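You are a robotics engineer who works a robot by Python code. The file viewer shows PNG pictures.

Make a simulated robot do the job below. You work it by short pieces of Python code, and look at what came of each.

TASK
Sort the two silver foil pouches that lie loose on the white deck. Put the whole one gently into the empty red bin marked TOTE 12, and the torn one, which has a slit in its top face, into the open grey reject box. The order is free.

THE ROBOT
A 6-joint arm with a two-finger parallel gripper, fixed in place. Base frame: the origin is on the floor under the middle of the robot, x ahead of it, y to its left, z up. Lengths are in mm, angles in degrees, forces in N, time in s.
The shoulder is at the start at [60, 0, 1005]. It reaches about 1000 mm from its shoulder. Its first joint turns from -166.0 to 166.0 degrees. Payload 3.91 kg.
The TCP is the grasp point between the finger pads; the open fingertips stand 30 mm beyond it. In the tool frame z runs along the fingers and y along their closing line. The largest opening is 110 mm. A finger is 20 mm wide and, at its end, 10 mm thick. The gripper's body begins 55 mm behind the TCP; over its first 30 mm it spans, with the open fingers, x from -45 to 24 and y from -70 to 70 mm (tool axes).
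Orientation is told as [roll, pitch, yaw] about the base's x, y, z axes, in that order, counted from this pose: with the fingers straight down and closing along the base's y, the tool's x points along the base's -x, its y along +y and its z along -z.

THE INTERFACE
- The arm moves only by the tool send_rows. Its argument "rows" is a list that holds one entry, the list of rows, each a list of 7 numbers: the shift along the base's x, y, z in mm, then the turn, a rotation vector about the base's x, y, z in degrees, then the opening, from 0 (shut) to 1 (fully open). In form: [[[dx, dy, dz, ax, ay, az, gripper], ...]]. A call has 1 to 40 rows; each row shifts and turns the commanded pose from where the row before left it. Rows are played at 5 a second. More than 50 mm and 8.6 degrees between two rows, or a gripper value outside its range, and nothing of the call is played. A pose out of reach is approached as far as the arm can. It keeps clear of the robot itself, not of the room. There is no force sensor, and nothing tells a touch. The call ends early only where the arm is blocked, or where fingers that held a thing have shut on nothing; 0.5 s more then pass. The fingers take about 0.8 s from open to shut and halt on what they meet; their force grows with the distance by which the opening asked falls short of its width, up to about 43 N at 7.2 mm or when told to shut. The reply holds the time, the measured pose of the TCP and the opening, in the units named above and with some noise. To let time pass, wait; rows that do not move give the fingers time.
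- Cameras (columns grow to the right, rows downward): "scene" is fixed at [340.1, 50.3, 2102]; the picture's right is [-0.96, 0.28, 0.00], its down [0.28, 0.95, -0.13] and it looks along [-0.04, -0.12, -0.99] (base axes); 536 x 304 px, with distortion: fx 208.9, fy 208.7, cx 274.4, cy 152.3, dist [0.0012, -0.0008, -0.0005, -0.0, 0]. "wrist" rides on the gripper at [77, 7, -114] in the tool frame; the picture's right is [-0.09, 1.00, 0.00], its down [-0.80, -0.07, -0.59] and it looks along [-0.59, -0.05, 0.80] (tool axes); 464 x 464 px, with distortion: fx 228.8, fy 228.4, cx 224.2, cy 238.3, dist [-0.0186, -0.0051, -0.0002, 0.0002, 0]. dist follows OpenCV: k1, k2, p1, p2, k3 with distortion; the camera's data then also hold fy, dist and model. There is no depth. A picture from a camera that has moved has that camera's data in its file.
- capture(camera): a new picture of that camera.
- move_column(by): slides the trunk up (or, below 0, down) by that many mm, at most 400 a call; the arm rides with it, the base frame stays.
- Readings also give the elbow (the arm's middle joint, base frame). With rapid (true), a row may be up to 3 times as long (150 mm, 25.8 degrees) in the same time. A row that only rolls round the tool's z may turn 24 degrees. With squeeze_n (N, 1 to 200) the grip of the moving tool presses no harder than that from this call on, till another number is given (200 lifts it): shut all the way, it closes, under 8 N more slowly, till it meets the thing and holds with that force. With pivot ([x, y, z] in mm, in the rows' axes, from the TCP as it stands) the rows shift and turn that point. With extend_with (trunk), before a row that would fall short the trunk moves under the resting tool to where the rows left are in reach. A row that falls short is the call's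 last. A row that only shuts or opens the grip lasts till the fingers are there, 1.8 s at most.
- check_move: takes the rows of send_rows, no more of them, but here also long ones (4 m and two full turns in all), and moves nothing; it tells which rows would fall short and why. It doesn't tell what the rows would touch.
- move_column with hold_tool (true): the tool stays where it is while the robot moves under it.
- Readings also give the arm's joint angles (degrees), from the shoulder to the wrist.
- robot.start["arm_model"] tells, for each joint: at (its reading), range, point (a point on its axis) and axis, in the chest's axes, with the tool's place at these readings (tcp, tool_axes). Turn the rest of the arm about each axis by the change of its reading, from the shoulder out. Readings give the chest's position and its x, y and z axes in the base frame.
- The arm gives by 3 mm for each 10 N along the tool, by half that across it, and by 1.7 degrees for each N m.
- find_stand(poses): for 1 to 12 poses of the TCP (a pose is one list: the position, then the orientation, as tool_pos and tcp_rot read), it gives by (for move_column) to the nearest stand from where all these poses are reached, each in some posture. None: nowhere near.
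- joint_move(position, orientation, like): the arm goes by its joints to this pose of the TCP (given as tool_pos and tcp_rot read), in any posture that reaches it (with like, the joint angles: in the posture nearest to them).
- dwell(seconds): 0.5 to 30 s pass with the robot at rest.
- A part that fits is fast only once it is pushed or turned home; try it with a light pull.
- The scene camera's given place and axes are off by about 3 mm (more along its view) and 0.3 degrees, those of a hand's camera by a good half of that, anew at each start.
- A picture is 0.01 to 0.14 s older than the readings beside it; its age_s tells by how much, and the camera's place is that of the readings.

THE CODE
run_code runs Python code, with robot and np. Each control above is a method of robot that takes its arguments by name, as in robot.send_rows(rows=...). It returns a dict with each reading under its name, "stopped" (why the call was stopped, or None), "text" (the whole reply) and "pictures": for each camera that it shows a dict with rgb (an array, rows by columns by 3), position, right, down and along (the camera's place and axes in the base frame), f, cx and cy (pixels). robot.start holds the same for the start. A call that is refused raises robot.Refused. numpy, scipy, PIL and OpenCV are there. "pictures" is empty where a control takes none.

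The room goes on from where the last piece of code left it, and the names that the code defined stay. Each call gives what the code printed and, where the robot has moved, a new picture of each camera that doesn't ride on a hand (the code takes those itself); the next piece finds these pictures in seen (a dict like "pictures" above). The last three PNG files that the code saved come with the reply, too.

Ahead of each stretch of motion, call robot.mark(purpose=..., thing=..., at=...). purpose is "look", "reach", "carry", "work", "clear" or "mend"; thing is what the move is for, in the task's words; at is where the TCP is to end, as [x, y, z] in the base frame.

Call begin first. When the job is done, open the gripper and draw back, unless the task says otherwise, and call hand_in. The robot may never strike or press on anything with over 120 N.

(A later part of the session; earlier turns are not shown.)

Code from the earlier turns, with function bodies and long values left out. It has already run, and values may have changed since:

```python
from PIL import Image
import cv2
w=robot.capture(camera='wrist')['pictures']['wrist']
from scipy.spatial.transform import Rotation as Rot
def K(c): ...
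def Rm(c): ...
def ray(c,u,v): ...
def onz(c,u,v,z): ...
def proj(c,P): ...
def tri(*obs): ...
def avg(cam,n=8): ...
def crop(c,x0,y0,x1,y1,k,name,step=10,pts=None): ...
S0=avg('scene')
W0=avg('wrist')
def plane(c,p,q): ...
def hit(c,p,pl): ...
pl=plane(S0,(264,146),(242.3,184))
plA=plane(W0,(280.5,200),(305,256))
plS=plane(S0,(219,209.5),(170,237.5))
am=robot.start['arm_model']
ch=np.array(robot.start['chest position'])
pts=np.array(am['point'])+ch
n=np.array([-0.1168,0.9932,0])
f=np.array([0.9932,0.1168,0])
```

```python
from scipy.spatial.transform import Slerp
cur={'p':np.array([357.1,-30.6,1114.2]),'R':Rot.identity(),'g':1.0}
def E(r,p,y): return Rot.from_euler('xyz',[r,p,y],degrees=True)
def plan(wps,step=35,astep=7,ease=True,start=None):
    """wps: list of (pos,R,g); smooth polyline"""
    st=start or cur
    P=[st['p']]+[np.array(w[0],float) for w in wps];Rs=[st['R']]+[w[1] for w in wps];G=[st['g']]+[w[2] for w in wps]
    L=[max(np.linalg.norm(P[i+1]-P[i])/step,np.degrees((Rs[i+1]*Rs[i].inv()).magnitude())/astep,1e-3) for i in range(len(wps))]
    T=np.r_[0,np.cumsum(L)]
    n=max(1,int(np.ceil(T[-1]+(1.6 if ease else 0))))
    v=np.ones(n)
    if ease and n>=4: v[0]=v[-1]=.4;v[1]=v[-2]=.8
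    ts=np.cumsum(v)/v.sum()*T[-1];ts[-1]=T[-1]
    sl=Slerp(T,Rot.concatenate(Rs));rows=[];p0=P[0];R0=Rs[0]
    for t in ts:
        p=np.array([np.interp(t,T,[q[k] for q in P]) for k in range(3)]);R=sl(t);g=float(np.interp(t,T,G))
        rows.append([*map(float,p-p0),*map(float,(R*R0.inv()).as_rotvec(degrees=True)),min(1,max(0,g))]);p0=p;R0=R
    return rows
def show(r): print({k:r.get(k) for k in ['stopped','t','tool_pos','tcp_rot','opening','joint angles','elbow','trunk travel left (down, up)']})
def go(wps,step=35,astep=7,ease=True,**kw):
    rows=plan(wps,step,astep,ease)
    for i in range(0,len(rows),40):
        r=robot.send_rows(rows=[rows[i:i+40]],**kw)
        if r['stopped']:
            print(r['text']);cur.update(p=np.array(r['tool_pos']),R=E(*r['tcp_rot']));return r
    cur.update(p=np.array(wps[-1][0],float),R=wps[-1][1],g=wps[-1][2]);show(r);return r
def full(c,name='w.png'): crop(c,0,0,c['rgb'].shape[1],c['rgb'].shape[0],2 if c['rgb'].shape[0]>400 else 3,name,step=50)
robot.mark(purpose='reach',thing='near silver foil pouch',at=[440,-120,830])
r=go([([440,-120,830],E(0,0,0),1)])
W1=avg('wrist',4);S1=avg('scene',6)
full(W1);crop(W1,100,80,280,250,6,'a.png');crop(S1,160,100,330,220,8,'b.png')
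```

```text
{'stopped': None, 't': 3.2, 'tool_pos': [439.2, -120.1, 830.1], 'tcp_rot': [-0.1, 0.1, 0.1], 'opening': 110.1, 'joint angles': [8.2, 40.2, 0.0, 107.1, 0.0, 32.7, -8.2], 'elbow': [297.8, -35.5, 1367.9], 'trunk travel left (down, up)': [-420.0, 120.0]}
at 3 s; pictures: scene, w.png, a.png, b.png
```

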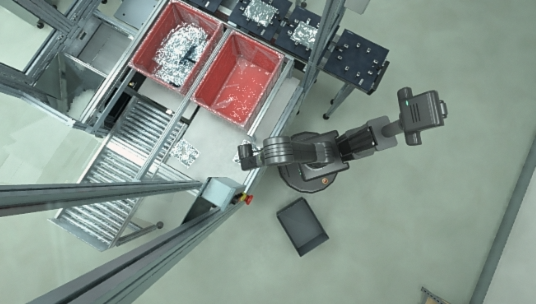

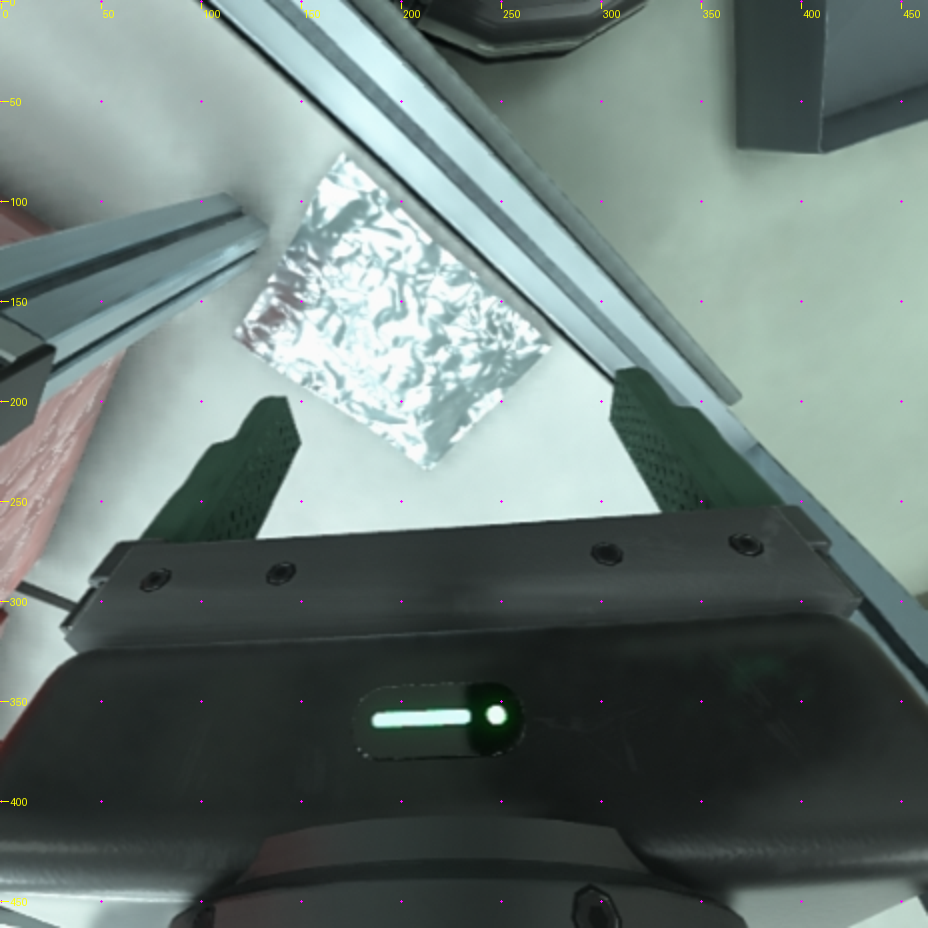

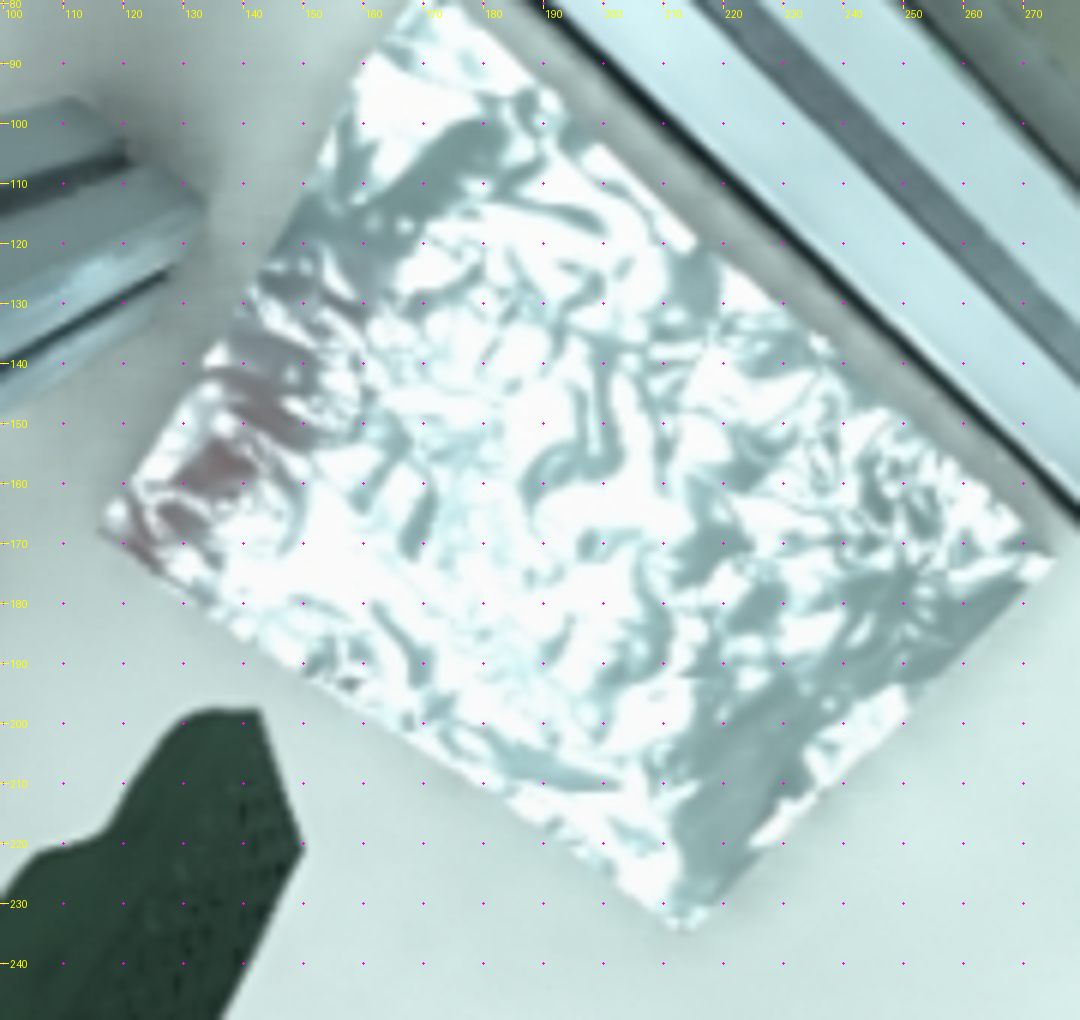

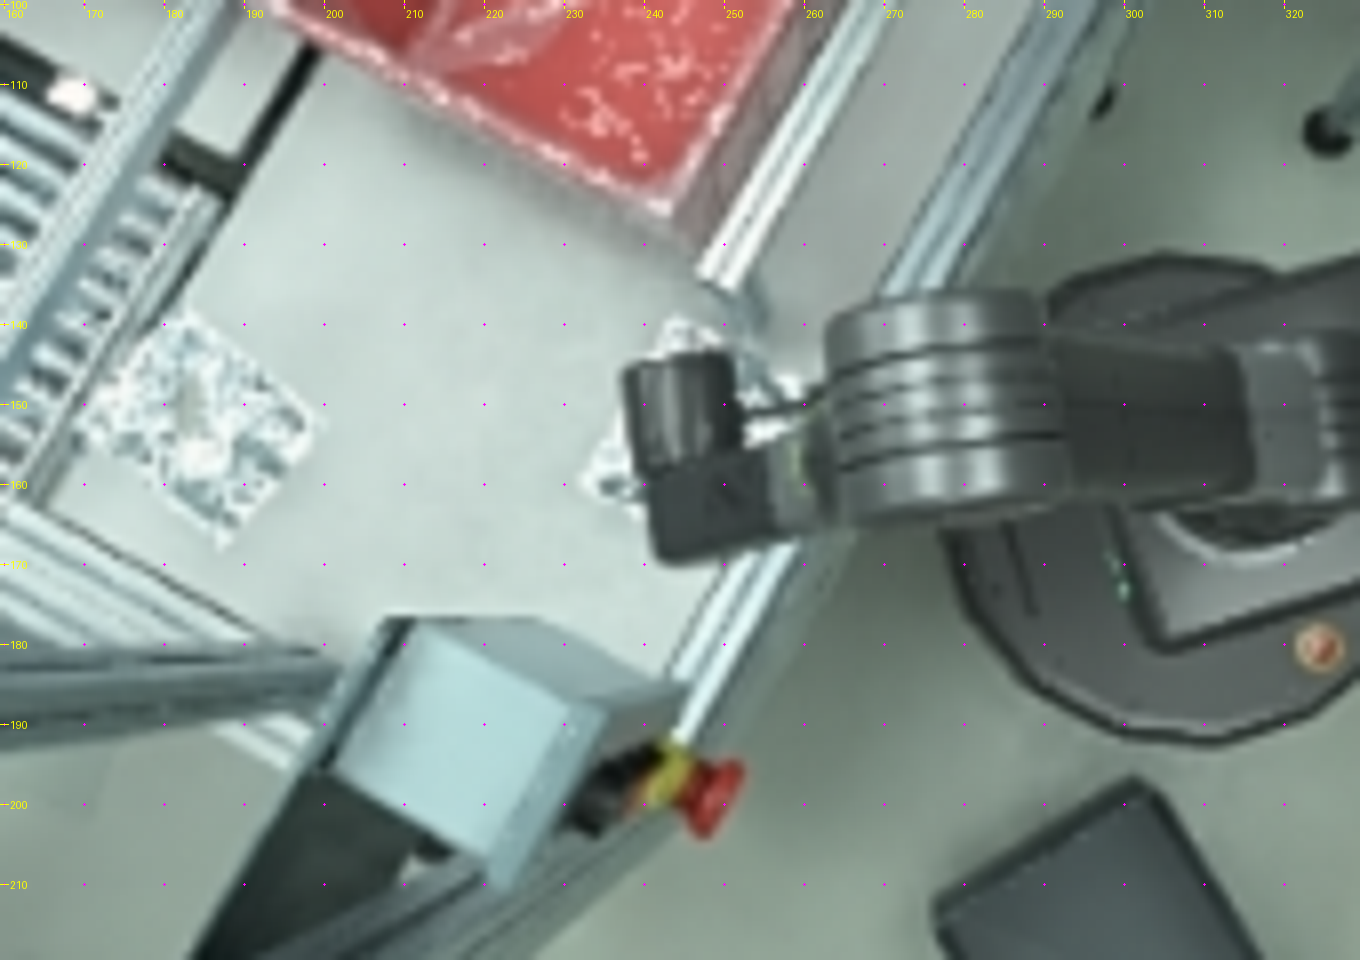

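```python
c1=[(115.7,167.3),(213,235.5),(275.8,172.8),(171,75.5)]
c0=[(135.5,163.5),(189.5,202.5),(220,165.5),(163.5,119.5)]
for a,b in zip(c0,c1): print(tri((W0,*a),(W1,*b)))
print('post base',tri((W0,134.5,128),(W1,111.5,95.5)),tri((W0,145.5,136.5),(W1,134,114)))
print('postA base',tri((W0,286,195),(W1,378,221)))
for z in (560,570,580,590,600):
    a=[onz(W0,*p,z) for p in c0];b=[onz(W1,*p,z) for p in c1]
    print(z,[round(np.linalg.norm(a[i]-a[i-1]),1) for i in range(4)],[round(np.linalg.norm(b[i]-b[i-1]),1) for i in range(4)],np.mean(a,0).round(),np.mean(b,0).round())
def ortho(c,z,cx,cy,half,res=0.5,ang=0):
    n=int(2*half/res);g=(np.arange(n)-n/2)*res
    U,V=np.meshgrid(g,-g);ca,sa=np.cos(np.radians(ang)),np.sin(np.radians(ang))
    P=np.stack([cx+U*ca-V*sa,cy+U*sa+V*ca,np.full_like(U,z)],-1).reshape(-1,3)
    uv=proj(c,P).reshape(n,n,2).astype(np.float32)
    return cv2.remap(c['rgb'],uv[...,0],uv[...,1],cv2.INTER_CUBIC)
Image.fromarray(np.hstack([ortho(c,585,482,-172,160,ang=43) for c in (w,W1)])).save('a.png')
pl=plane(W0,(155,105),(239,176)); print(hit(W1,(187,80),pl),hit(W1,(279,165),pl))
```

```text
(array([ 454.9, -270. ,  637.4]), [0.9, 0.9])
(array([ 574.8, -149.2,  645.7]), [1.1, 1.1])
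(array([481.1, -52.2, 637.2]), [2.0, 2.0])
(array([ 361.1, -175.4,  623.3]), [0.6, 0.6])
post base (array([ 374.3, -255.3,  612.3]), [0.0, 0.0]) (array([ 398.4, -237.3,  602. ]), [0.1, 0.1])
postA base (array([591.1, 131.1, 614.8]), [0.9, 0.9])
560 [np.float64(153.9), np.float64(195.5), np.float64(158.0), np.float64(192.4)] [np.float64(170.2), np.float64(216.5), np.float64(174.4), np.float64(213.7)] [ 492. -179.  560.] [ 497. -173.  560.]
570 [np.float64(151.6), np.float64(192.6), np.float64(155.6), np.float64(189.6)] [np.float64(165.8), np.float64(210.9), np.float64(169.8), np.float64(208.2)] [ 489. -177.  570.] [ 494. -172.  570.]
580 [np.float64(149.3), np.float64(189.7), np.float64(153.3), np.float64(186.7)] [np.float64(161.4), np.float64(205.3), np.float64(165.3), np.float64(202.6)] [ 486. -174.  580.] [ 490. -170.  580.]
590 [np.float64(147.0), np.float64(186.8), np.float64(150.9), np.float64(183.8)] [np.float64(157.0), np.float64(199.6), np.float64(160.8), np.float64(197.0)] [ 483. -172.  590.] [ 487. -169.  590.]
600 [np.float64(144.7), np.float64(183.9), np.float64(148.5), np.float64(180.9)] [np.float64(152.5), np.float64(194.0), np.float64(156.2), np.float64(191.5)] [ 479. -170.  600.] [ 484. -167.  600.]
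[ 368. -162.  591.] [483. -42. 608.]
at 3 s; pictures: a.png
```

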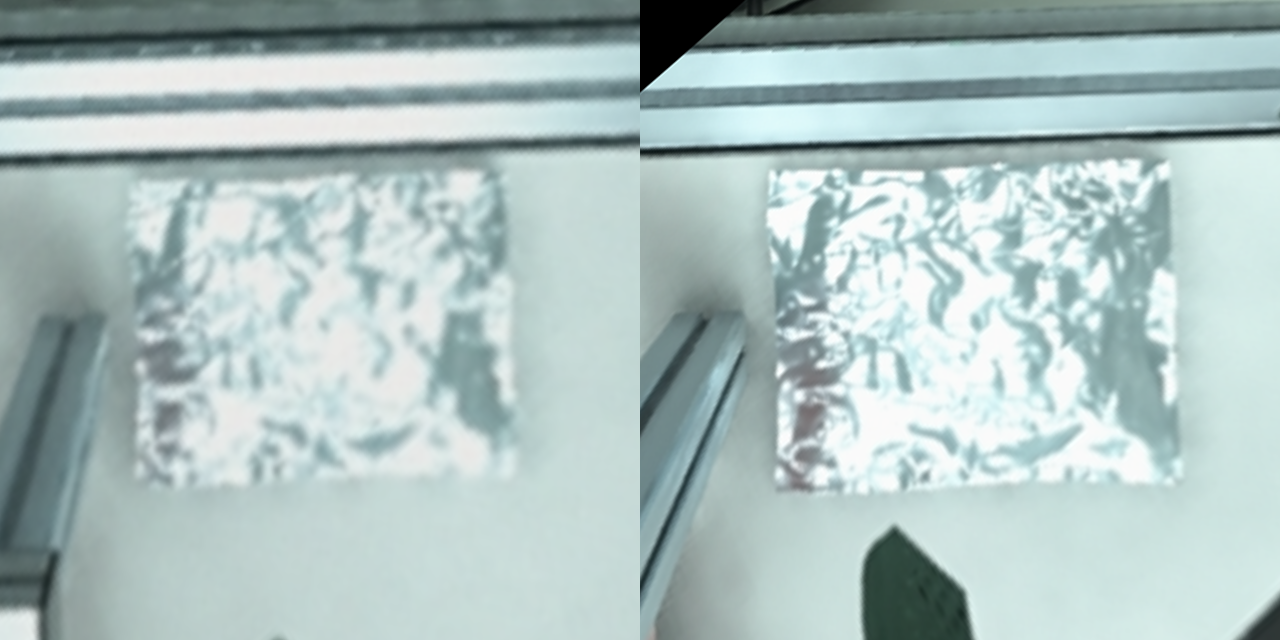

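```python
cs=np.array([onz(W1,*p,632) for p in c1]);print(cs.round(1),cs.mean(0),[round(np.linalg.norm(cs[i]-cs[i-1]),1) for i in range(4)])
d=(cs[1]-cs[0])+(cs[2]-cs[3]);angN=np.degrees(np.arctan2(d[1],d[0]));print(angN)
A=np.array([np.cos(np.radians(angN)),np.sin(np.radians(angN)),0]);B=np.array([A[1],-A[0],0]);Z=np.array([0,0,1.])
edge=(cs[2]+cs[3])/2;print(edge)
for th in (55,60,65,75):
    p=edge-90*B+60*Z
    rows=plan([(p,E(-th,0,angN),.7),(edge+10*Z,E(-th,0,angN),.7)])
    print(th,robot.check_move(rows=[rows])['text'])
    print(robot.find_stand(poses=[[*map(float,p),-th,0,float(angN)],[*map(float,edge+10*Z),-th,0,float(angN)]])['text'])
# own kinematics
from scipy.optimize import least_squares
q0=np.array(am['at']);PT=np.array(am['point']);AX=np.array(am['axis']);T0=np.array(am['tcp']);RG=np.array(am['range'])
def fk(q,cz=1005):
    R=Rot.identity();t=np.zeros(3);pts=[]
    for i in range(7):
        pts.append(R.apply(PT[i])+t+[0,0,cz])
        Ri=Rot.from_rotvec(AX[i]*np.radians(q[i]-q0[i]));t=t+R.apply(PT[i]-Ri.apply(PT[i]));R=R*Ri
    return R.apply(T0)+t+[0,0,cz],R,np.array(pts)
def ik(p,R,q,cz=1005):
    def f(x):
        a,b,_=fk(x,cz);return np.r_[a-p,300*(b*R.inv()).as_rotvec(),x[2]]
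    s=least_squares(f,np.array(q,float));return s.x,s.cost
def trace(wps,q,cz=1005,start=None,every=3):
    st=start or cur;p=st['p'].copy();R=st['R'];rows=plan(wps,start=st)
    for i,w_ in enumerate(rows):
        p=p+w_[:3];R=Rot.from_rotvec(w_[3:6],degrees=True)*R;q,c=ik(p,R,q,cz)
        if i%every==0 or i==len(rows)-1:
            pts=fk(q,cz)[2];print(p.round(),q.round(),round(c,1),'elb',pts[3].round(),'wr',pts[5].round())
    return q
np.set_printoptions(suppress=True,linewidth=200)
q=trace([(edge-90*B+60*Z,E(-62,0,angN),.7),(edge+10*Z,E(-62,0,angN),.7)],r['joint angles'])
```

```text
[[ 457.4 -272.7  632. ]
 [ 585.3 -151.8  632. ]
 [ 485.2  -51.5  632. ]
 [ 361.4 -173.2  632. ]] [ 472.33297522 -162.30398482  632.        ] [np.float64(138.4), np.float64(176.0), np.float64(141.7), np.float64(173.7)]
43.94541832202068
[ 423.30179659 -112.3237879   632.        ]
55 every row is in reach
by: 0.0
60 every row is in reach
by: 0.0
65 every row is in reach
by: 0.0
75 would fall short: row 13 (row 13: the arm would meet the robot's body; short by 11.0 mm and 5.0 degrees; another posture of the arm reaches the last pose; with extend_with the robot looks for a place from which the rows are in reach)
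by: -100.0
[ 437. -117.  825.] [  7.  41.  -0. 109.  -4.  29.  -5.] 0.0 elb [ 301.  -29. 1364.] wr [ 434. -110. 1030.]
[418. -99. 791.] [  11.   46.    0.  127. -106.   15.   83.] 0.0 elb [ 328.  -50. 1341.] wr [388. -43. 986.]
[397. -80. 754.] [   7.   58.   -0.  132. -139.   42.  112.] 0.0 elb [ 395.  -40. 1276.] wr [333.  17. 923.]
[375. -61. 718.] [  -4.   77.   -0.  134. -138.   72.  120.] 0.0 elb [ 466.   26. 1153.] wr [275.  62. 847.]
[379. -67. 677.] [  -5.   91.   -0.  128. -137.   89.  119.] 0.0 elb [ 489.   36. 1048.] wr [254.  64. 774.]
[ 423. -112.  642.] [   9.   92.    0.  119. -148.   88.  108.] 0.0 elb [ 486.  -68. 1038.] wr [298.  18. 738.]
at 3 s; pictures: scene
```

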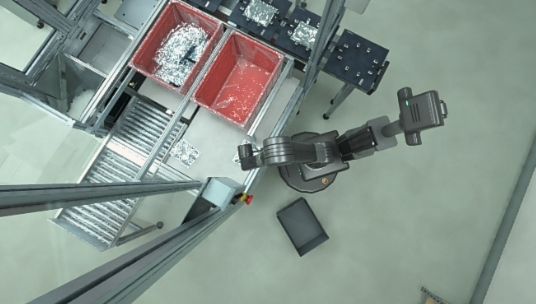

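```python
a45=np.array([np.cos(np.radians(45.5)),np.sin(np.radians(45.5)),0]);b45=np.array([a45[1],-a45[0],0])
def ab(p): p=np.array(p,float);return np.stack([p@a45,p@b45,p[...,2]],-1)
for nm,pp,z in [('cb1300',[(207.5,176.5),(235.5,188),(223,211),(198,196)],1300),('cb1150',[(207.5,176.5),(235.5,188),(223,211),(198,196)],1150),('estop',[(252.5,195.5),(248,204)],1000),('bin',[(243,127),(189.5,99),(232.5,29),(284,55)],860),('rail1',[(246.5,133.5),(251,135.8),(293,58)],822),('rail2',[(228,28),(136,178),(141,180)],822),('postC',[(299,87),(305,90)],612),('postB',[(202,183)],612),('deckfar',[(198,106),(165,163)],612),('binfloor',[(238,57),(210,107)],620)]:
    print(nm,[ab(onz(S0,*p,z)).round().tolist() for p in pp])
print('postA',ab(onz(W0,275,204,612)),ab(onz(W0,286,195,612)))
print('front',[ab(onz(W1,*p,612)).round() for p in [(187,80),(279,165),(247,80),(370,199)]])
for cz in (885,805,755,705):
    print(cz)
    q,_=ik(cur['p'],cur['R'],r['joint angles'],cz)
    q=trace([(edge-80*B+50*Z,E(-62,0,angN),.7),(edge+10*Z,E(-62,0,angN),.7)],q,cz,every=2)
```

```text
cb1300 [[387.0, 436.0, 1300.0], [374.0, 321.0, 1300.0], [470.0, 321.0, 1300.0], [467.0, 431.0, 1300.0]]
cb1150 [[408.0, 479.0, 1150.0], [393.0, 342.0, 1150.0], [507.0, 342.0, 1150.0], [503.0, 473.0, 1150.0]]
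estop [[404.0, 267.0, 1000.0], [453.0, 267.0, 1000.0]]
bin [[88.0, 523.0, 860.0], [89.0, 901.0, 860.0], [-447.0, 898.0, 860.0], [-444.0, 520.0, 860.0]]
rail1 [[109.0, 493.0, 822.0], [108.0, 461.0, 822.0], [-475.0, 468.0, 822.0]]
rail2 [[-462.0, 949.0, 822.0], [666.0, 952.0, 822.0], [662.0, 919.0, 822.0]]
postC [[-414.0, 364.0, 612.0], [-414.0, 314.0, 612.0]]
postB [[541.0, 644.0, 612.0]]
deckfar [[68.0, 957.0, 612.0], [543.0, 949.0, 612.0]]
binfloor [[-405.0, 881.0, 620.0], [35.0, 871.0, 620.0]]
postA [505.65612235 370.55037112 612.        ] [508.76002392 329.41137362 612.        ]
front [array([144., 373., 612.]), array([307., 374., 612.]), array([200., 328., 612.]), array([461., 317., 612.])]
885
[ 437. -118.  825.] [  7.  25.  -0. 105.  -3.  49.  -6.] 0.0 elb [ 197.  -16. 1296.] wr [ 434. -110. 1029.]
[ 425. -107.  800.] [  1.  25.  -0. 115. -20.  35.   7.] 0.0 elb [ 199.   -2. 1295.] wr [ 405.  -66. 1000.]
[412. -95. 773.] [ -1.  28.   0. 129. -65.  24.  46.] 0.0 elb [ 221.    4. 1287.] wr [370. -21. 959.]
[399. -83. 745.] [   2.   35.    0.  136. -114.   32.   87.] 0.0 elb [ 267.   -7. 1265.] wr [332.  18. 911.]
[385. -70. 718.] [  -1.   47.    0.  140. -132.   52.  104.] 0.0 elb [ 343.    7. 1213.] wr [292.  49. 856.]
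[372. -58. 690.] [  -7.   64.    0.  142. -134.   76.  114.] 0.0 elb [ 422.   47. 1117.] wr [254.  71. 797.]
[398. -86. 661.] [   2.   72.   -0.  137. -142.   84.  110.] 0.0 elb [ 453.  -12. 1067.] wr [272.  45. 757.]
[ 423. -112.  642.] [   9.   73.    0.  132. -148.   82.  105.] 0.0 elb [ 452.  -62. 1059.] wr [298.  18. 738.]
805
[ 437. -118.  825.] [ 7. 18. -0. 99. -2. 63. -7.] 0.0 elb [ 141.  -10. 1230.] wr [ 434. -110. 1029.]
[ 425. -107.  800.] [  0.  16.   0. 109. -15.  50.   1.] 0.0 elb [ 129.   -1. 1232.] wr [ 405.  -66. 1000.]
[412. -95. 773.] [ -6.  16.  -0. 122. -38.  38.  20.] 0.0 elb [ 131.    7. 1232.] wr [370. -21. 959.]
[399. -83. 745.] [ -7.  20.  -0. 134. -77.  33.  53.] 0.0 elb [ 158.   12. 1227.] wr [332.  18. 911.]
[385. -70. 718.] [  -6.   28.   -0.  141. -112.   43.   82.] 0.0 elb [ 218.   16. 1208.] wr [292.  49. 856.]
[372. -58. 690.] [  -9.   43.    0.  146. -128.   64.  100.] 0.0 elb [ 315.   40. 1153.] wr [254.  71. 797.]
[398. -86. 661.] [   1.   53.   -0.  142. -140.   74.  101.] 0.0 elb [ 376.   -8. 1101.] wr [272.  45. 757.]
[ 423. -112.  642.] [   9.   56.    0.  137. -146.   73.   99.] 0.0 elb [ 387.  -51. 1085.] wr [298.  18. 738.]
755
[ 437. -118.  825.] [ 7. 14.  0. 94. -2. 71. -8.] 0.0 elb [ 116.   -7. 1184.] wr [ 434. -110. 1029.]
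[ 425. -107.  800.] [  0.  11.  -0. 104. -13.  59.  -2.] 0.0 elb [  96.   -0. 1187.] wr [ 405.  -66. 1000.]
[412. -95. 773.] [ -7.  10.  -0. 117. -31.  48.  11.] 0.0 elb [  86.    3. 1187.] wr [370. -21. 959.]
[399. -83. 745.] [-11.  12.  -0. 129. -58.  40.  34.] 0.0 elb [  98.    7. 1186.] wr [332.  18. 911.]
[385. -70. 718.] [-11.  17.   0. 139. -93.  41.  63.] 0.0 elb [ 139.   15. 1181.] wr [292.  49. 856.]
[372. -58. 690.] [ -11.   29.   -0.  146. -118.   56.   86.] 0.0 elb [ 223.   33. 1155.] wr [254.  71. 797.]
[398. -86. 661.] [   1.   40.    0.  143. -136.   65.   93.] 0.0 elb [ 300.   -2. 1116.] wr [272.  45. 757.]
[ 423. -112.  642.] [   8.   45.   -0.  139. -143.   65.   92.] 0.0 elb [ 323.  -39. 1097.] wr [298.  18. 738.]
705
[ 437. -118.  825.] [ 7. 12. -0. 88. -2. 79. -8.] 0.0 elb [  97.   -4. 1136.] wr [ 434. -110. 1029.]
[ 425. -107.  800.] [  0.   8.  -0.  99. -12.  68.  -4.] 0.0 elb [  71.   -0. 1138.] wr [ 405.  -66. 1000.]
[412. -95. 773.] [ -7.   6.   0. 111. -27.  57.   5.] 0.0 elb [  52.   -1. 1138.] wr [370. -21. 959.]
[399. -83. 745.] [-13.   5.   0. 124. -48.  48.  22.] 0.0 elb [  50.   -2. 1138.] wr [332.  18. 911.]
[385. -70. 718.] [-16.   8.  -0. 135. -75.  45.  45.] 0.0 elb [  72.    3. 1138.] wr [292.  49. 856.]
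[372. -58. 690.] [ -16.   16.   -0.  144. -104.   52.   69.] 0.0 elb [ 130.   20. 1132.] wr [254.  71. 797.]
[398. -86. 661.] [  -1.   27.    0.  143. -128.   56.   81.] 0.0 elb [ 210.    3. 1111.] wr [272.  45. 757.]
[ 423. -112.  642.] [   7.   32.   -0.  139. -138.   56.   84.] 0.0 elb [ 246.  -24. 1095.] wr [298.  18. 738.]
at 3 s; pictures: none, as the robot has not moved
```

```python
OB={'ctrl':[(374,507),(321,479),(780,1320)],'estop':[(400,480),(260,330),(800,1200)],'postA':[(500,555),(320,380),(0,2200)],'postB':[(520,600),(630,700),(600,2200)],
'postC':[(-470,-410),(300,370),(0,2200)],'rail1':[(-480,112),(455,497),(780,824)],'post1':[(76,112),(447,495),(600,824)],'rail2':[(-470,670),(915,960),(780,824)],
'binN':[(-447,92),(510,540),(612,865)],'binF':[(-447,92),(878,905),(612,865)],'binL':[(62,95),(515,905),(612,865)],'binR':[(-450,-420),(515,905),(612,865)],
'deck':[(-450,560),(315,957),(0,612)]}
TF=np.diag([-1.,1,-1])
def bodypts(q,cz,g):
    p,R,pts=fk(q,cz);out=[]
    # forearm axis
    Rr=Rot.identity()
    for i in range(4): Rr=Rr*Rot.from_rotvec(AX[i]*np.radians(q[i]-q0[i]))
    ax=Rr.apply(AX[4])
    for s_ in np.linspace(0,1,6): out.append(('upper',pts[1]+(pts[3]-pts[1])*s_,70))
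    for s_ in np.linspace(-60,245,8): out.append(('fore',pts[4]+ax*s_,52 if s_<80 else 45))
    out.append(('wrist',pts[5],52));out.append(('wrist',pts[6],45))
    T=lambda v:p+R.apply(TF@np.array(v,float))
    out.append(('cam',T([77,7,-114]),30))
    for x in(-45,24):
        for y in(-70,0,70):
            for z in(-55,-85,-115): out.append(('hand',T([x,y,z]),0))
    for x in(-10,10):
        for s_ in(-1,1): out.append(('fing',T([x,s_*(55*g+10),30]),0))
    return out
def clear(wps,q,cz,start=None,n=6,**kw):
    st=start or cur;p=st['p'].copy();R=st['R'];res={}
    for w_ in plan(wps,start=st,**kw):
        p=p+w_[:3];R=Rot.from_rotvec(w_[3:6],degrees=True)*R;q,c=ik(p,R,q,cz)
        if c>1: print('ik miss',p.round(),round(c))
        for nm,P,rad in bodypts(q,cz,w_[6]):
            u=ab(P)
            for k,bx in OB.items():
                bx=np.array(bx);dd=np.linalg.norm(np.maximum(0,np.maximum(bx[:,0]-u,u-bx[:,1])))-rad
                if dd<res.get((nm,k),(1e9,))[0]: res[(nm,k)]=(round(dd),p.round().tolist())
    for k,v in sorted(res.items(),key=lambda kv:kv[1][0])[:n]: print(k,v)
    print('q end',q.round());return q
pre=edge-75*B+50*Z
wps=[([410,-105,760],E(-20,0,18),.9),(pre,E(-62,0,angN),.7)]
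q,_=ik(cur['p'],cur['R'],r['joint angles'],725)
clear(wps,q,725);trace(wps,q,725,every=1)
```

```text
('fing', 'deck') (14, [371.0, -58.0, 682.0])
('fore', 'ctrl') (49, [431.0, -116.0, 809.0])
('fing', 'post1') (59, [437.0, -119.0, 823.0])
('fing', 'rail1') (61, [437.0, -119.0, 823.0])
('hand', 'ctrl') (68, [431.0, -116.0, 809.0])
('hand', 'post1') (70, [424.0, -112.0, 792.0])
q end [ -12.   26.   -0.  147. -118.   58.   82.]
[ 437. -119.  823.] [ 7. 13. -0. 90. -2. 76. -8.] 0.0 elb [ 106.   -6. 1156.] wr [ 436. -111. 1028.]
[ 431. -116.  809.] [ 5. 12. -0. 94. -6. 72. -8.] 0.0 elb [ 100.   -3. 1156.] wr [ 427.  -95. 1013.]
[ 424. -112.  792.] [  2.  11.  -0. 100. -12.  66.  -7.] 0.0 elb [  94.   -1. 1157.] wr [414. -74. 993.]
[ 416. -108.  774.] [ -1.  11.  -0. 106. -18.  61.  -5.] 0.0 elb [  89.    1. 1157.] wr [401. -54. 972.]
[ 409. -104.  758.] [ -4.  10.  -0. 111. -25.  56.  -1.] 0.0 elb [  87.    2. 1157.] wr [385. -35. 950.]
[404. -98. 748.] [ -8.   9.  -0. 117. -34.  50.   7.] 0.0 elb [  81.    3. 1158.] wr [366. -14. 931.]
[399. -91. 737.] [-10.   9.   0. 123. -45.  46.  17.] 0.0 elb [  80.    4. 1158.] wr [346.   5. 910.]
[393. -85. 726.] [-12.  10.   0. 129. -59.  43.  29.] 0.0 elb [  86.    5. 1157.] wr [326.  22. 888.]
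[388. -79. 716.] [-13.  12.   0. 135. -74.  42.  43.] 0.0 elb [  97.    8. 1156.] wr [306.  37. 864.]
[383. -72. 705.] [-12.  14.   0. 139. -91.  43.  57.] 0.0 elb [ 117.   13. 1154.] wr [287.  51. 838.]
[378. -66. 695.] [ -12.   19.    0.  143. -105.   48.   70.] 0.0 elb [ 147.   19. 1149.] wr [268.  62. 812.]
[373. -61. 686.] [ -12.   23.   -0.  145. -114.   54.   78.] 0.0 elb [ 180.   26. 1140.] wr [253.  69. 789.]
[371. -58. 682.] [ -12.   26.   -0.  147. -118.   58.   82.] 0.0 elb [ 199.   30. 1134.] wr [246.  72. 778.]
at 3 s; pictures: none, as the robot has not moved
```

```python
pre=edge-70*B+62*Z
wps=[([410,-105,760],E(-20,0,18),.9),(pre,E(-62,0,angN),.65)]
robot.mark(purpose='reach',thing='whole silver foil pouch',at=pre.round().tolist())
r=robot.move_column(by=-280,hold_tool=True);show(r)
print(robot.check_move(rows=[plan(wps)])['text'])
```

```text
{'stopped': None, 't': 7.9, 'tool_pos': [438.9, -120.6, 831.7], 'tcp_rot': [-0.1, 0.0, 0.1], 'opening': 110.1, 'joint angles': [8.1, 13.1, 0.0, 88.2, 0.0, 78.7, -8.1], 'elbow': [108.0, -6.6, 1157.2], 'trunk travel left (down, up)': [-140.0, 400.0]}
would fall short: row 12, 13 (row 12: the arm would meet the robot's body; short by 9.0 mm and 5.0 degrees; another posture of the arm reaches the last pose; with extend_with the robot looks for a place from which the rows are in reach)
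at 8 s; pictures: scene
```

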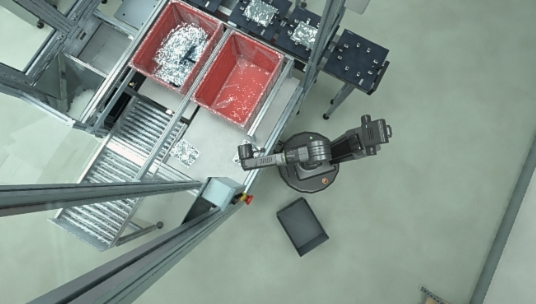

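```python
for th,back,up,yaw in [(62,50,60,angN),(62,35,55,angN),(55,55,60,angN),(55,65,60,angN),(60,55,60,angN+8),(65,35,50,angN+8)]:
    pre=edge-back*B+up*Z
    wps=[([415,-108,760],E(-20,0,18),.9),(pre,E(-th,0,yaw),.65),(edge-35*B+30*Z,E(-th,0,yaw),.65),(edge+30*Z,E(-th,0,yaw),.65)]
    print(th,back,yaw,robot.check_move(rows=[plan(wps)])['text'][:150])
```

```text
62 50 43.94541832202068 would fall short: row 12, 13 (row 12: the arm would meet the robot's body; short by 6.0 mm and 4.0 degrees; another posture of the arm reaches the las
62 35 43.94541832202068 would fall short: row 13 (row 13: the arm would meet the robot's body; short by 21.0 mm and 2.0 degrees; another posture of the arm reaches the last p
55 55 43.94541832202068 every row is in reach
55 65 43.94541832202068 would fall short: row 11 (row 11: the arm would meet the robot's body; short by 7.0 mm and 3.0 degrees; another posture of the arm reaches the last po
60 55 51.94541832202068 would fall short: row 12 (row 12: the arm would meet the robot's body; short by 11.0 mm and 7.0 degrees; another posture of the arm reaches the last p
65 35 51.94541832202068 would fall short: row 12, 13 (row 12: the arm would meet the robot's body; short by 6.0 mm and 4.0 degrees; another posture of the arm reaches the las
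at 8 s; pictures: scene
```

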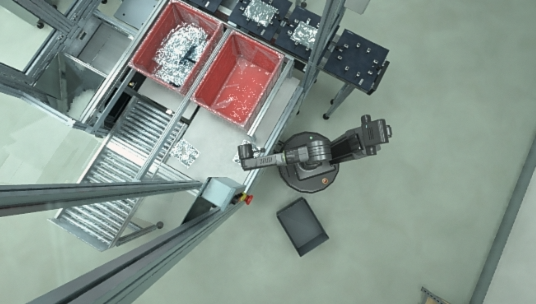

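```python
pre=edge-48*B+58*Z
wps=[([415,-108,760],E(-20,0,18),.85),(pre,E(-55,0,angN),.55)]
print(robot.check_move(rows=[plan(wps)])['text'])
clear(wps,r['joint angles'],725,n=4)
robot.mark(purpose='reach',thing='whole silver foil pouch',at=pre.round().tolist())
r=go(wps)
W2=avg('wrist',4);full(W2)
print(proj(W2,cs))
```

```text
every row is in reach
('fing', 'deck') (28, [390.0, -78.0, 690.0])
('fore', 'ctrl') (48, [432.0, -116.0, 809.0])
('fing', 'post1') (59, [437.0, -119.0, 823.0])
('fing', 'rail1') (61, [437.0, -119.0, 823.0])
q end [  -3.   19.   -0.  142. -118.   45.   70.]
{'stopped': None, 't': 11.8, 'tool_pos': [390.0, -79.1, 691.6], 'tcp_rot': [-54.8, -0.4, 43.7], 'opening': 59.9, 'joint angles': [-3.1, 19.3, 0.0, 142.3, -117.9, 44.3, 70.5], 'elbow': [154.6, 4.3, 1147.3], 'trunk travel left (down, up)': [-140.0, 400.0]}
[[161.40297169  67.51838487]
 [190.39985241 210.89109976]
 [252.39539061 256.29387621]
 [244.45773567  50.31438354]]
at 12 s; pictures: scene, w.png
```

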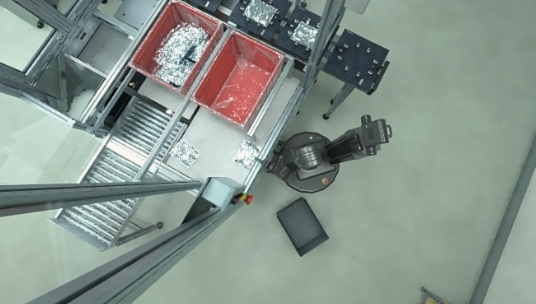

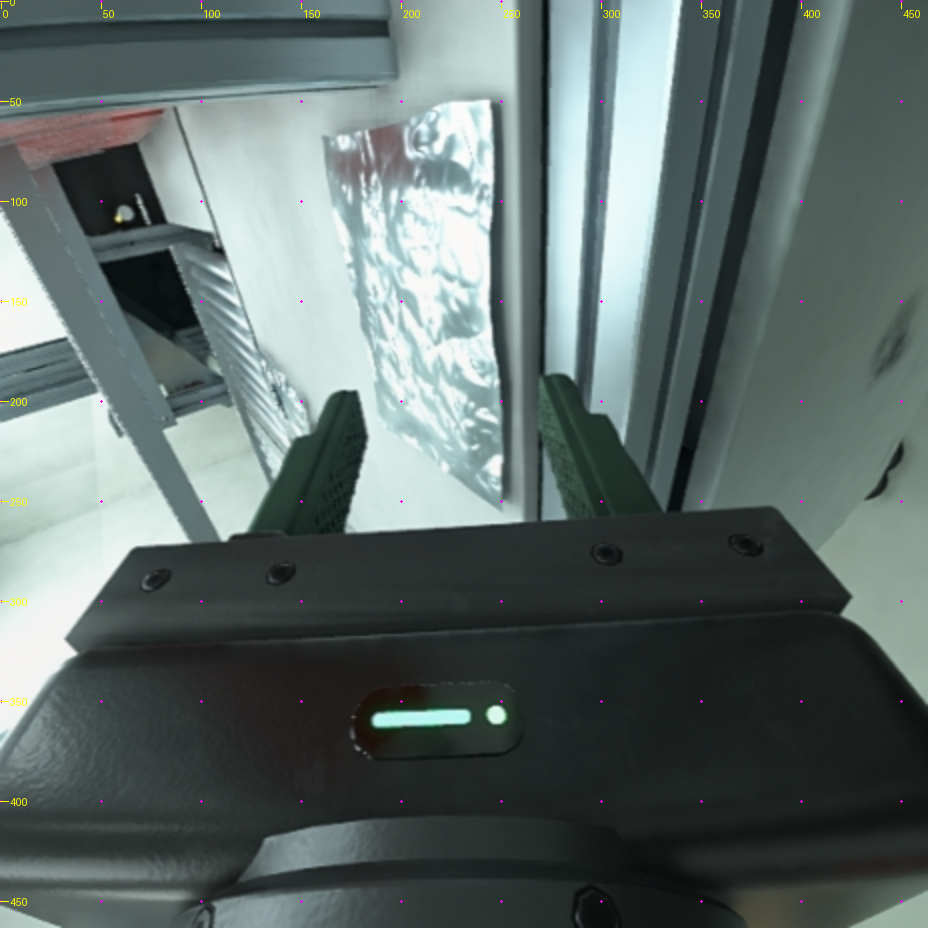

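```python
crop(W2,150,20,300,150,8,'a.png');crop(W2,150,140,300,270,8,'b.png')
crop(W1,90,60,200,180,8,'c.png')
print(W2['position'])
```

```text
[267.8 -62.2 751.5]
at 12 s; pictures: a.png, b.png, c.png
```

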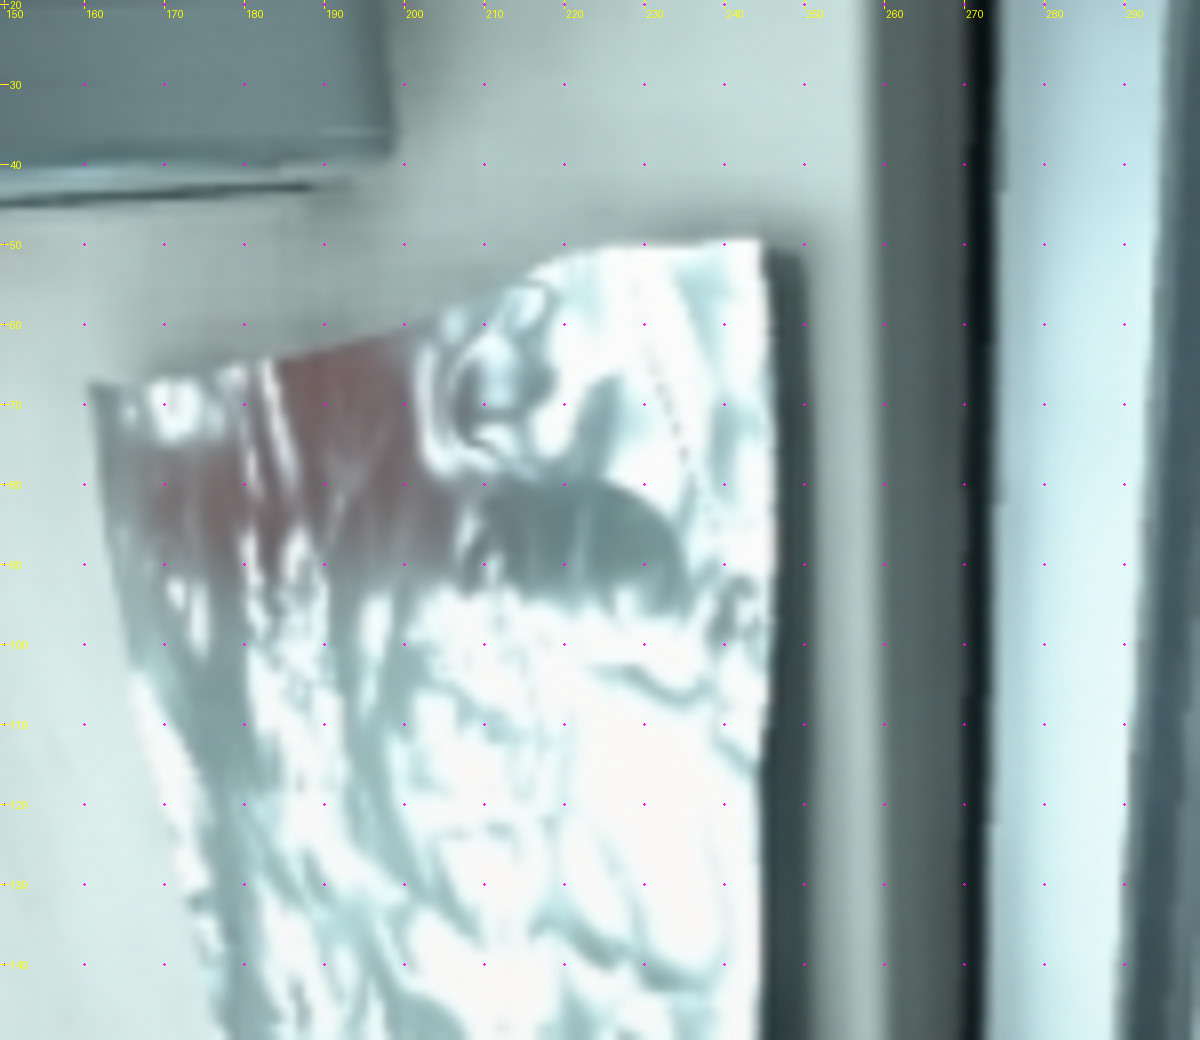

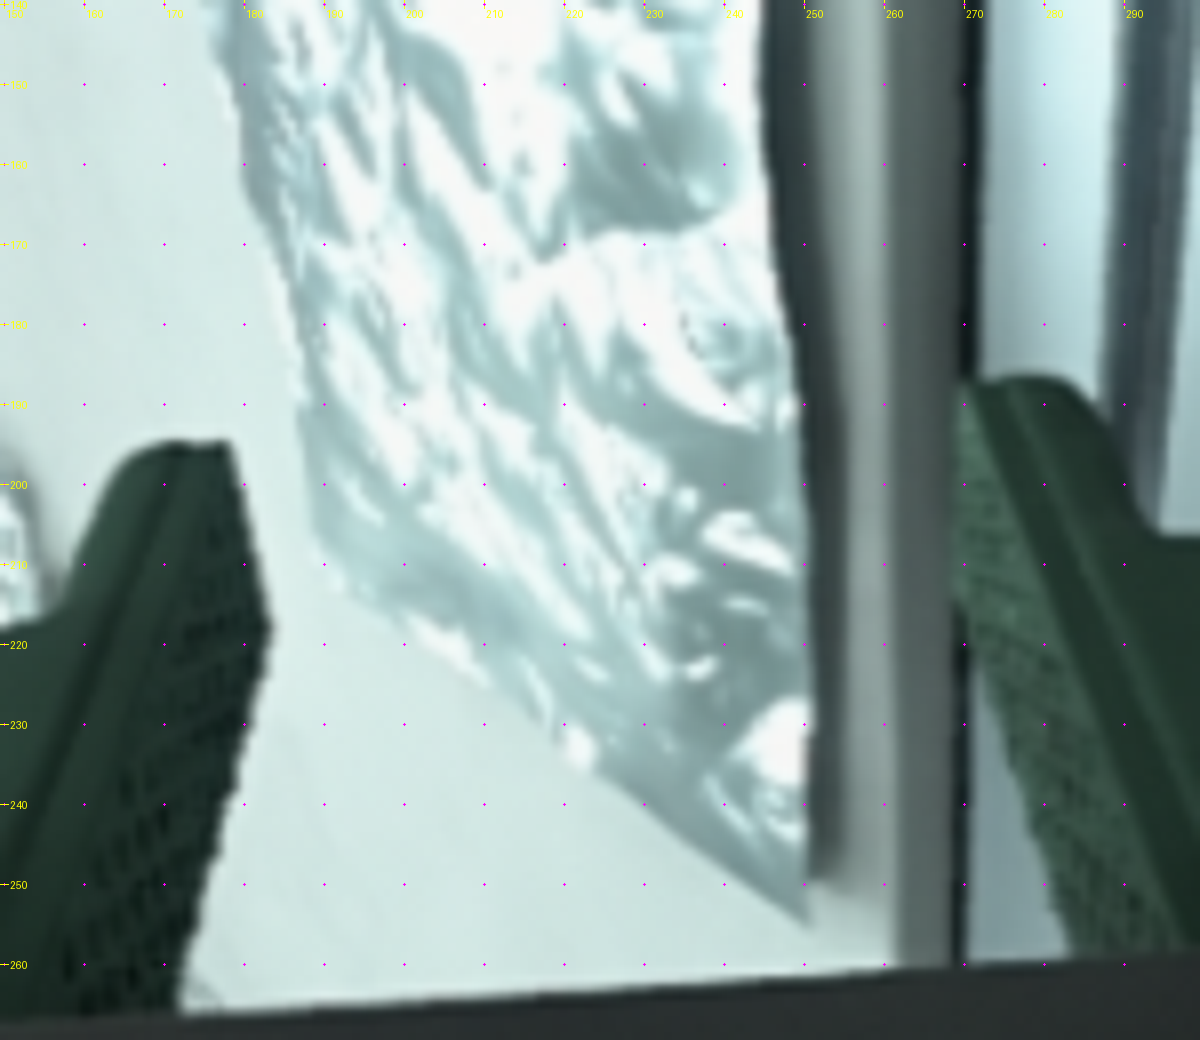

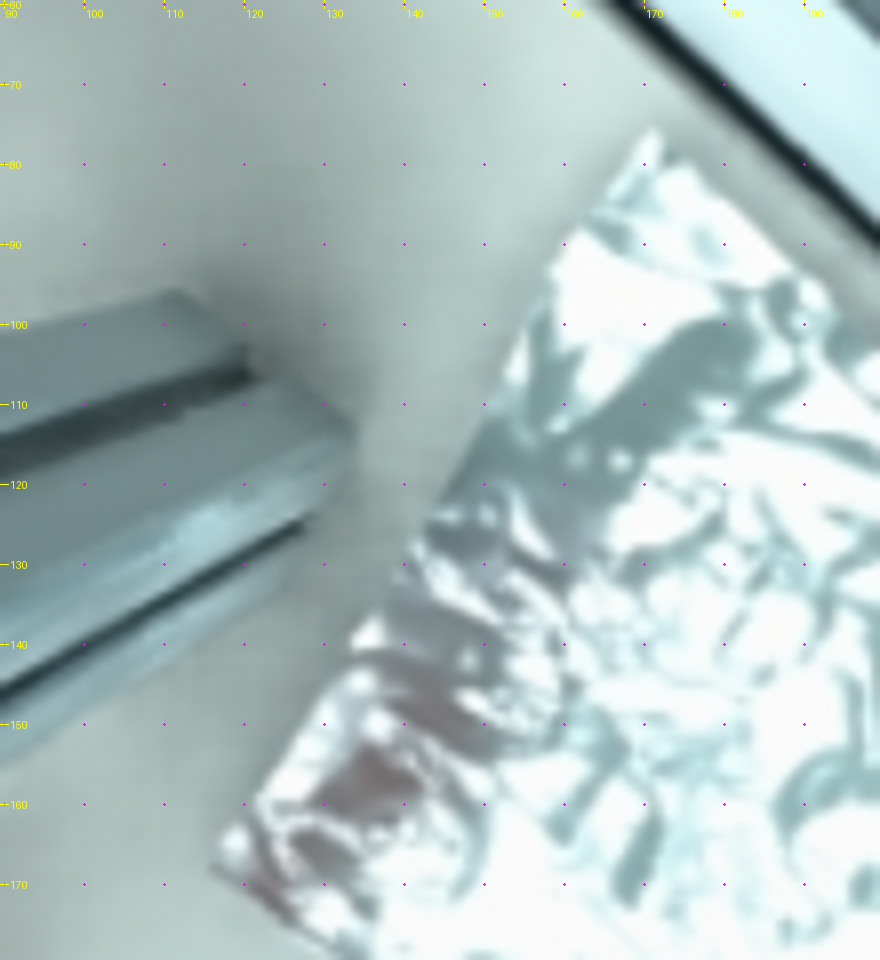

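```python
c2=[(160.5,67.3),(189.5,212),(250.8,255.5),(244.7,49.2)]
for a,b in zip(c1,c2):
    P,e=tri((W1,*a),(W2,*b));print(P,e,ab(P).round(1))
P,e=tri((W1,134.5,114),(W2,199,38.5));print('post base',P,e,ab(P))
def prof(c,v,u0,u1): print(v,[(u,int(c['rgb'][v-2:v+3,u].mean())) for u in range(u0,u1)])
for nm,l1,p2 in [('deck edge',((164.5,60),(279,167.5)),[(257.7,30),(261.3,255)]),('rail inner',((168,60),(279,163.5)),[(274.2,30),(272.3,150)]),('slot inner',((215.5,80),(279,143.5)),[(294.8,30),(288.8,150)]),('rail outer',((247,80),(279,113)),[(339,30),(323,170)])]:
    pl=plane(W1,*l1)
    o=[]
    for p in p2:
        oo,d=ray(W2,*p);o.append(ab(oo+d*(pl[1]-pl[0]@oo)/(pl[0]@d)).round(1))
    print(nm,o)
pl=plane(W1,c1[3],c1[2])
for p in [(245,52),(246.5,85),(244.3,125),(245,160),(248,180),(250,200),(251,225),(250.3,245)]:
    oo,d=ray(W2,*p);print('seam',ab(oo+d*(pl[1]-pl[0]@oo)/(pl[0]@d)).round(1))
im=W2['rgb'][30:270,225:285].astype(float);im=(255*(im/255)**0.55).astype(np.uint8)
Image.fromarray(np.rot90(im,-1)).resize((1440,720),Image.BICUBIC).save('a.png')
crop(W2,110,160,190,270,9,'b.png')
```

```text
[ 456.9 -272.3  633.2] [0.2, 0.2] [126.  516.7 633.2]
[ 583.7 -150.9  634.6] [0.6, 0.6] [301.5 522.1 634.6]
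[484.4 -52.5 633.9] [0.6, 0.6] [302.1 382.3 633.9]
[ 361.2 -173.4  631.7] [0.3, 0.3] [129.5 379.2 631.7]
post base [ 395.7 -228.3  626.4] [0.4, 0.4] [114.51471834 442.25078777 626.4       ]
deck edge [array([120.9, 372.2, 626.5]), array([300.6, 374.8, 625.9])]
rail inner [array([121.2, 371. , 613.8]), array([195.1, 371.4, 614.7])]
slot inner [array([124.5, 350.8, 617.9]), array([191.5, 351.7, 617.6])]
rail outer [array([128.3, 327.7, 610.4]), array([203.6, 327.4, 609.1])]
seam [130.6 379.2 631.6]
seam [148.8 379.5 631.4]
seam [173.4 379.5 635.4]
seam [198.9 379.8 636.4]
seam [216.6 380.4 633.9]
seam [236.1 380.9 632.4]
seam [263.1 381.4 632.3]
seam [286.5 381.6 634.5]
at 12 s; pictures: a.png, b.png
```

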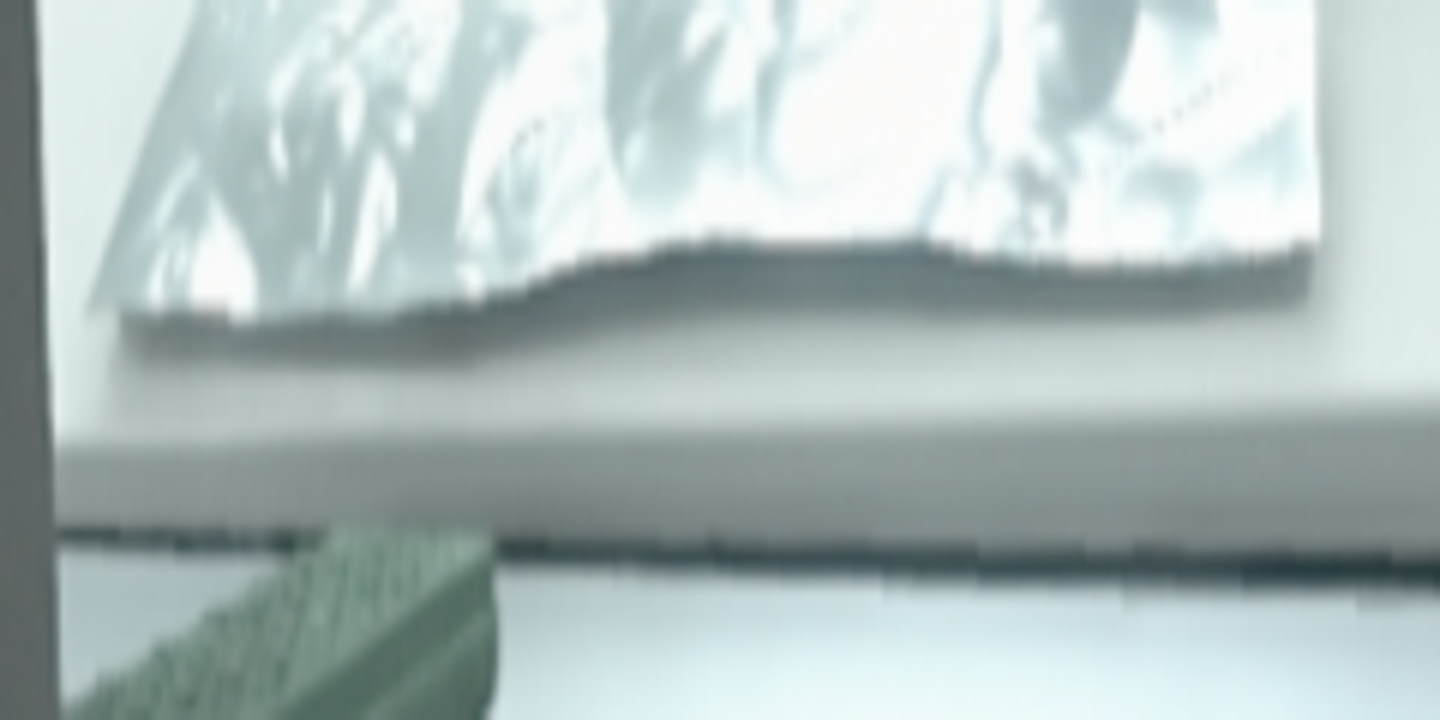

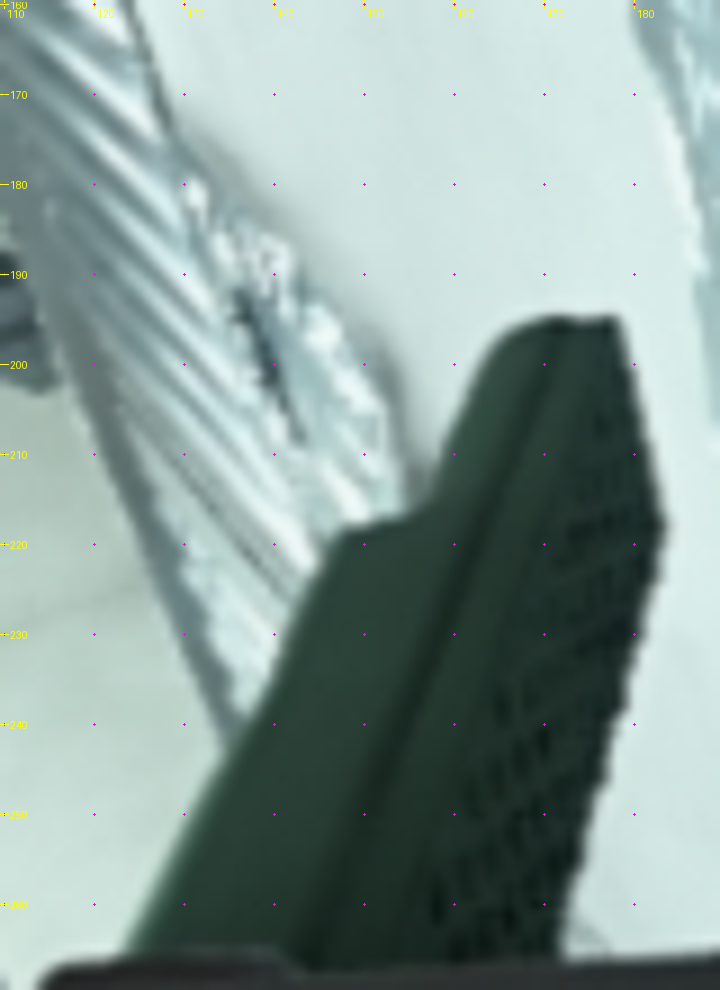

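```python
WT=dict(W2);WT.update(position=np.array([77,7,-114.]),right=np.array([-.0873,.9962,0]),down=np.array([-.8013,-.0704,-.5942]),along=np.array([-.5919,-.0517,.8044]))
def tx(u,v,x):
    o,d=ray(WT,u,v);return (o+d*(x-o[0])/d[0]).round(1)
for p in [(269,187),(273,186.5),(280,186),(284,188),(287,192),(293,205.5),(303,207),(331,255),(178.5,194.5),(170,194.3),(164,197.5),(157,215.5),(147,218.5),(125,265)]: print(p,tx(*p,10))
print(tx(183.5,218,-10),tx(268.3,214,-10))
crop(W2,255,175,345,265,11,'a.png')
def P(a,b,z): return a*a45+b*b45+z*Z
for th in (90,85,80):
  for ob in (10,20,25,30):
    R=E(-th,0,45.5-ob);zt=R.apply([0,0,-1]);g=P(222,330,640)
    wps=[(P(215,400,720),E(-55,0,45.5-ob),.5),(g-45*zt+40*Z,R,.3),(g-45*zt,R,.3),(g,R,.3)]
    print(th,ob,robot.check_move(rows=[plan(wps)])['text'][:110])
```

```text
(269, 187) [10.  31.9 32.6]
(273, 186.5) [10.  34.7 32.9]
(280, 186) [10.  39.4 32.8]
(284, 188) [10.  41.4 29.1]
(287, 192) [10.  42.  22.8]
(293, 205.5) [10.  41.4  4.6]
(303, 207) [10.  46.5  1.9]
(331, 255) [ 10.   46.7 -40.3]
(178.5, 194.5) [ 10.  -30.8  32.3]
(170, 194.3) [ 10.  -37.2  33.8]
(164, 197.5) [ 10.  -40.5  29.4]
(157, 215.5) [ 10.  -39.6   5.1]
(147, 218.5) [ 10.  -45.    2.4]
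(125, 265) [ 10.  -44.1 -38. ]
[-10.  -31.4  33.7] [-10.   31.6  30.2]
90 10 would fall short: row 7, 8, 9 (row 7: the arm would meet the robot's body; short by 14.0 mm and 4.0 degrees; a
90 20 every row is in reach
90 25 every row is in reach
90 30 every row is in reach
85 10 would fall short: row 7, 8, 9 (row 7: the arm would meet the robot's body; short by 26.0 mm and 7.0 degrees; a
85 20 every row is in reach
85 25 every row is in reach
85 30 every row is in reach
80 10 would fall short: row 6, 7, 8 (row 6: the arm would meet the robot's body; short by 16.0 mm and 3.0 degrees; a
80 20 every row is in reach
80 25 every row is in reach
80 30 every row is in reach
at 12 s; pictures: scene, a.png
```

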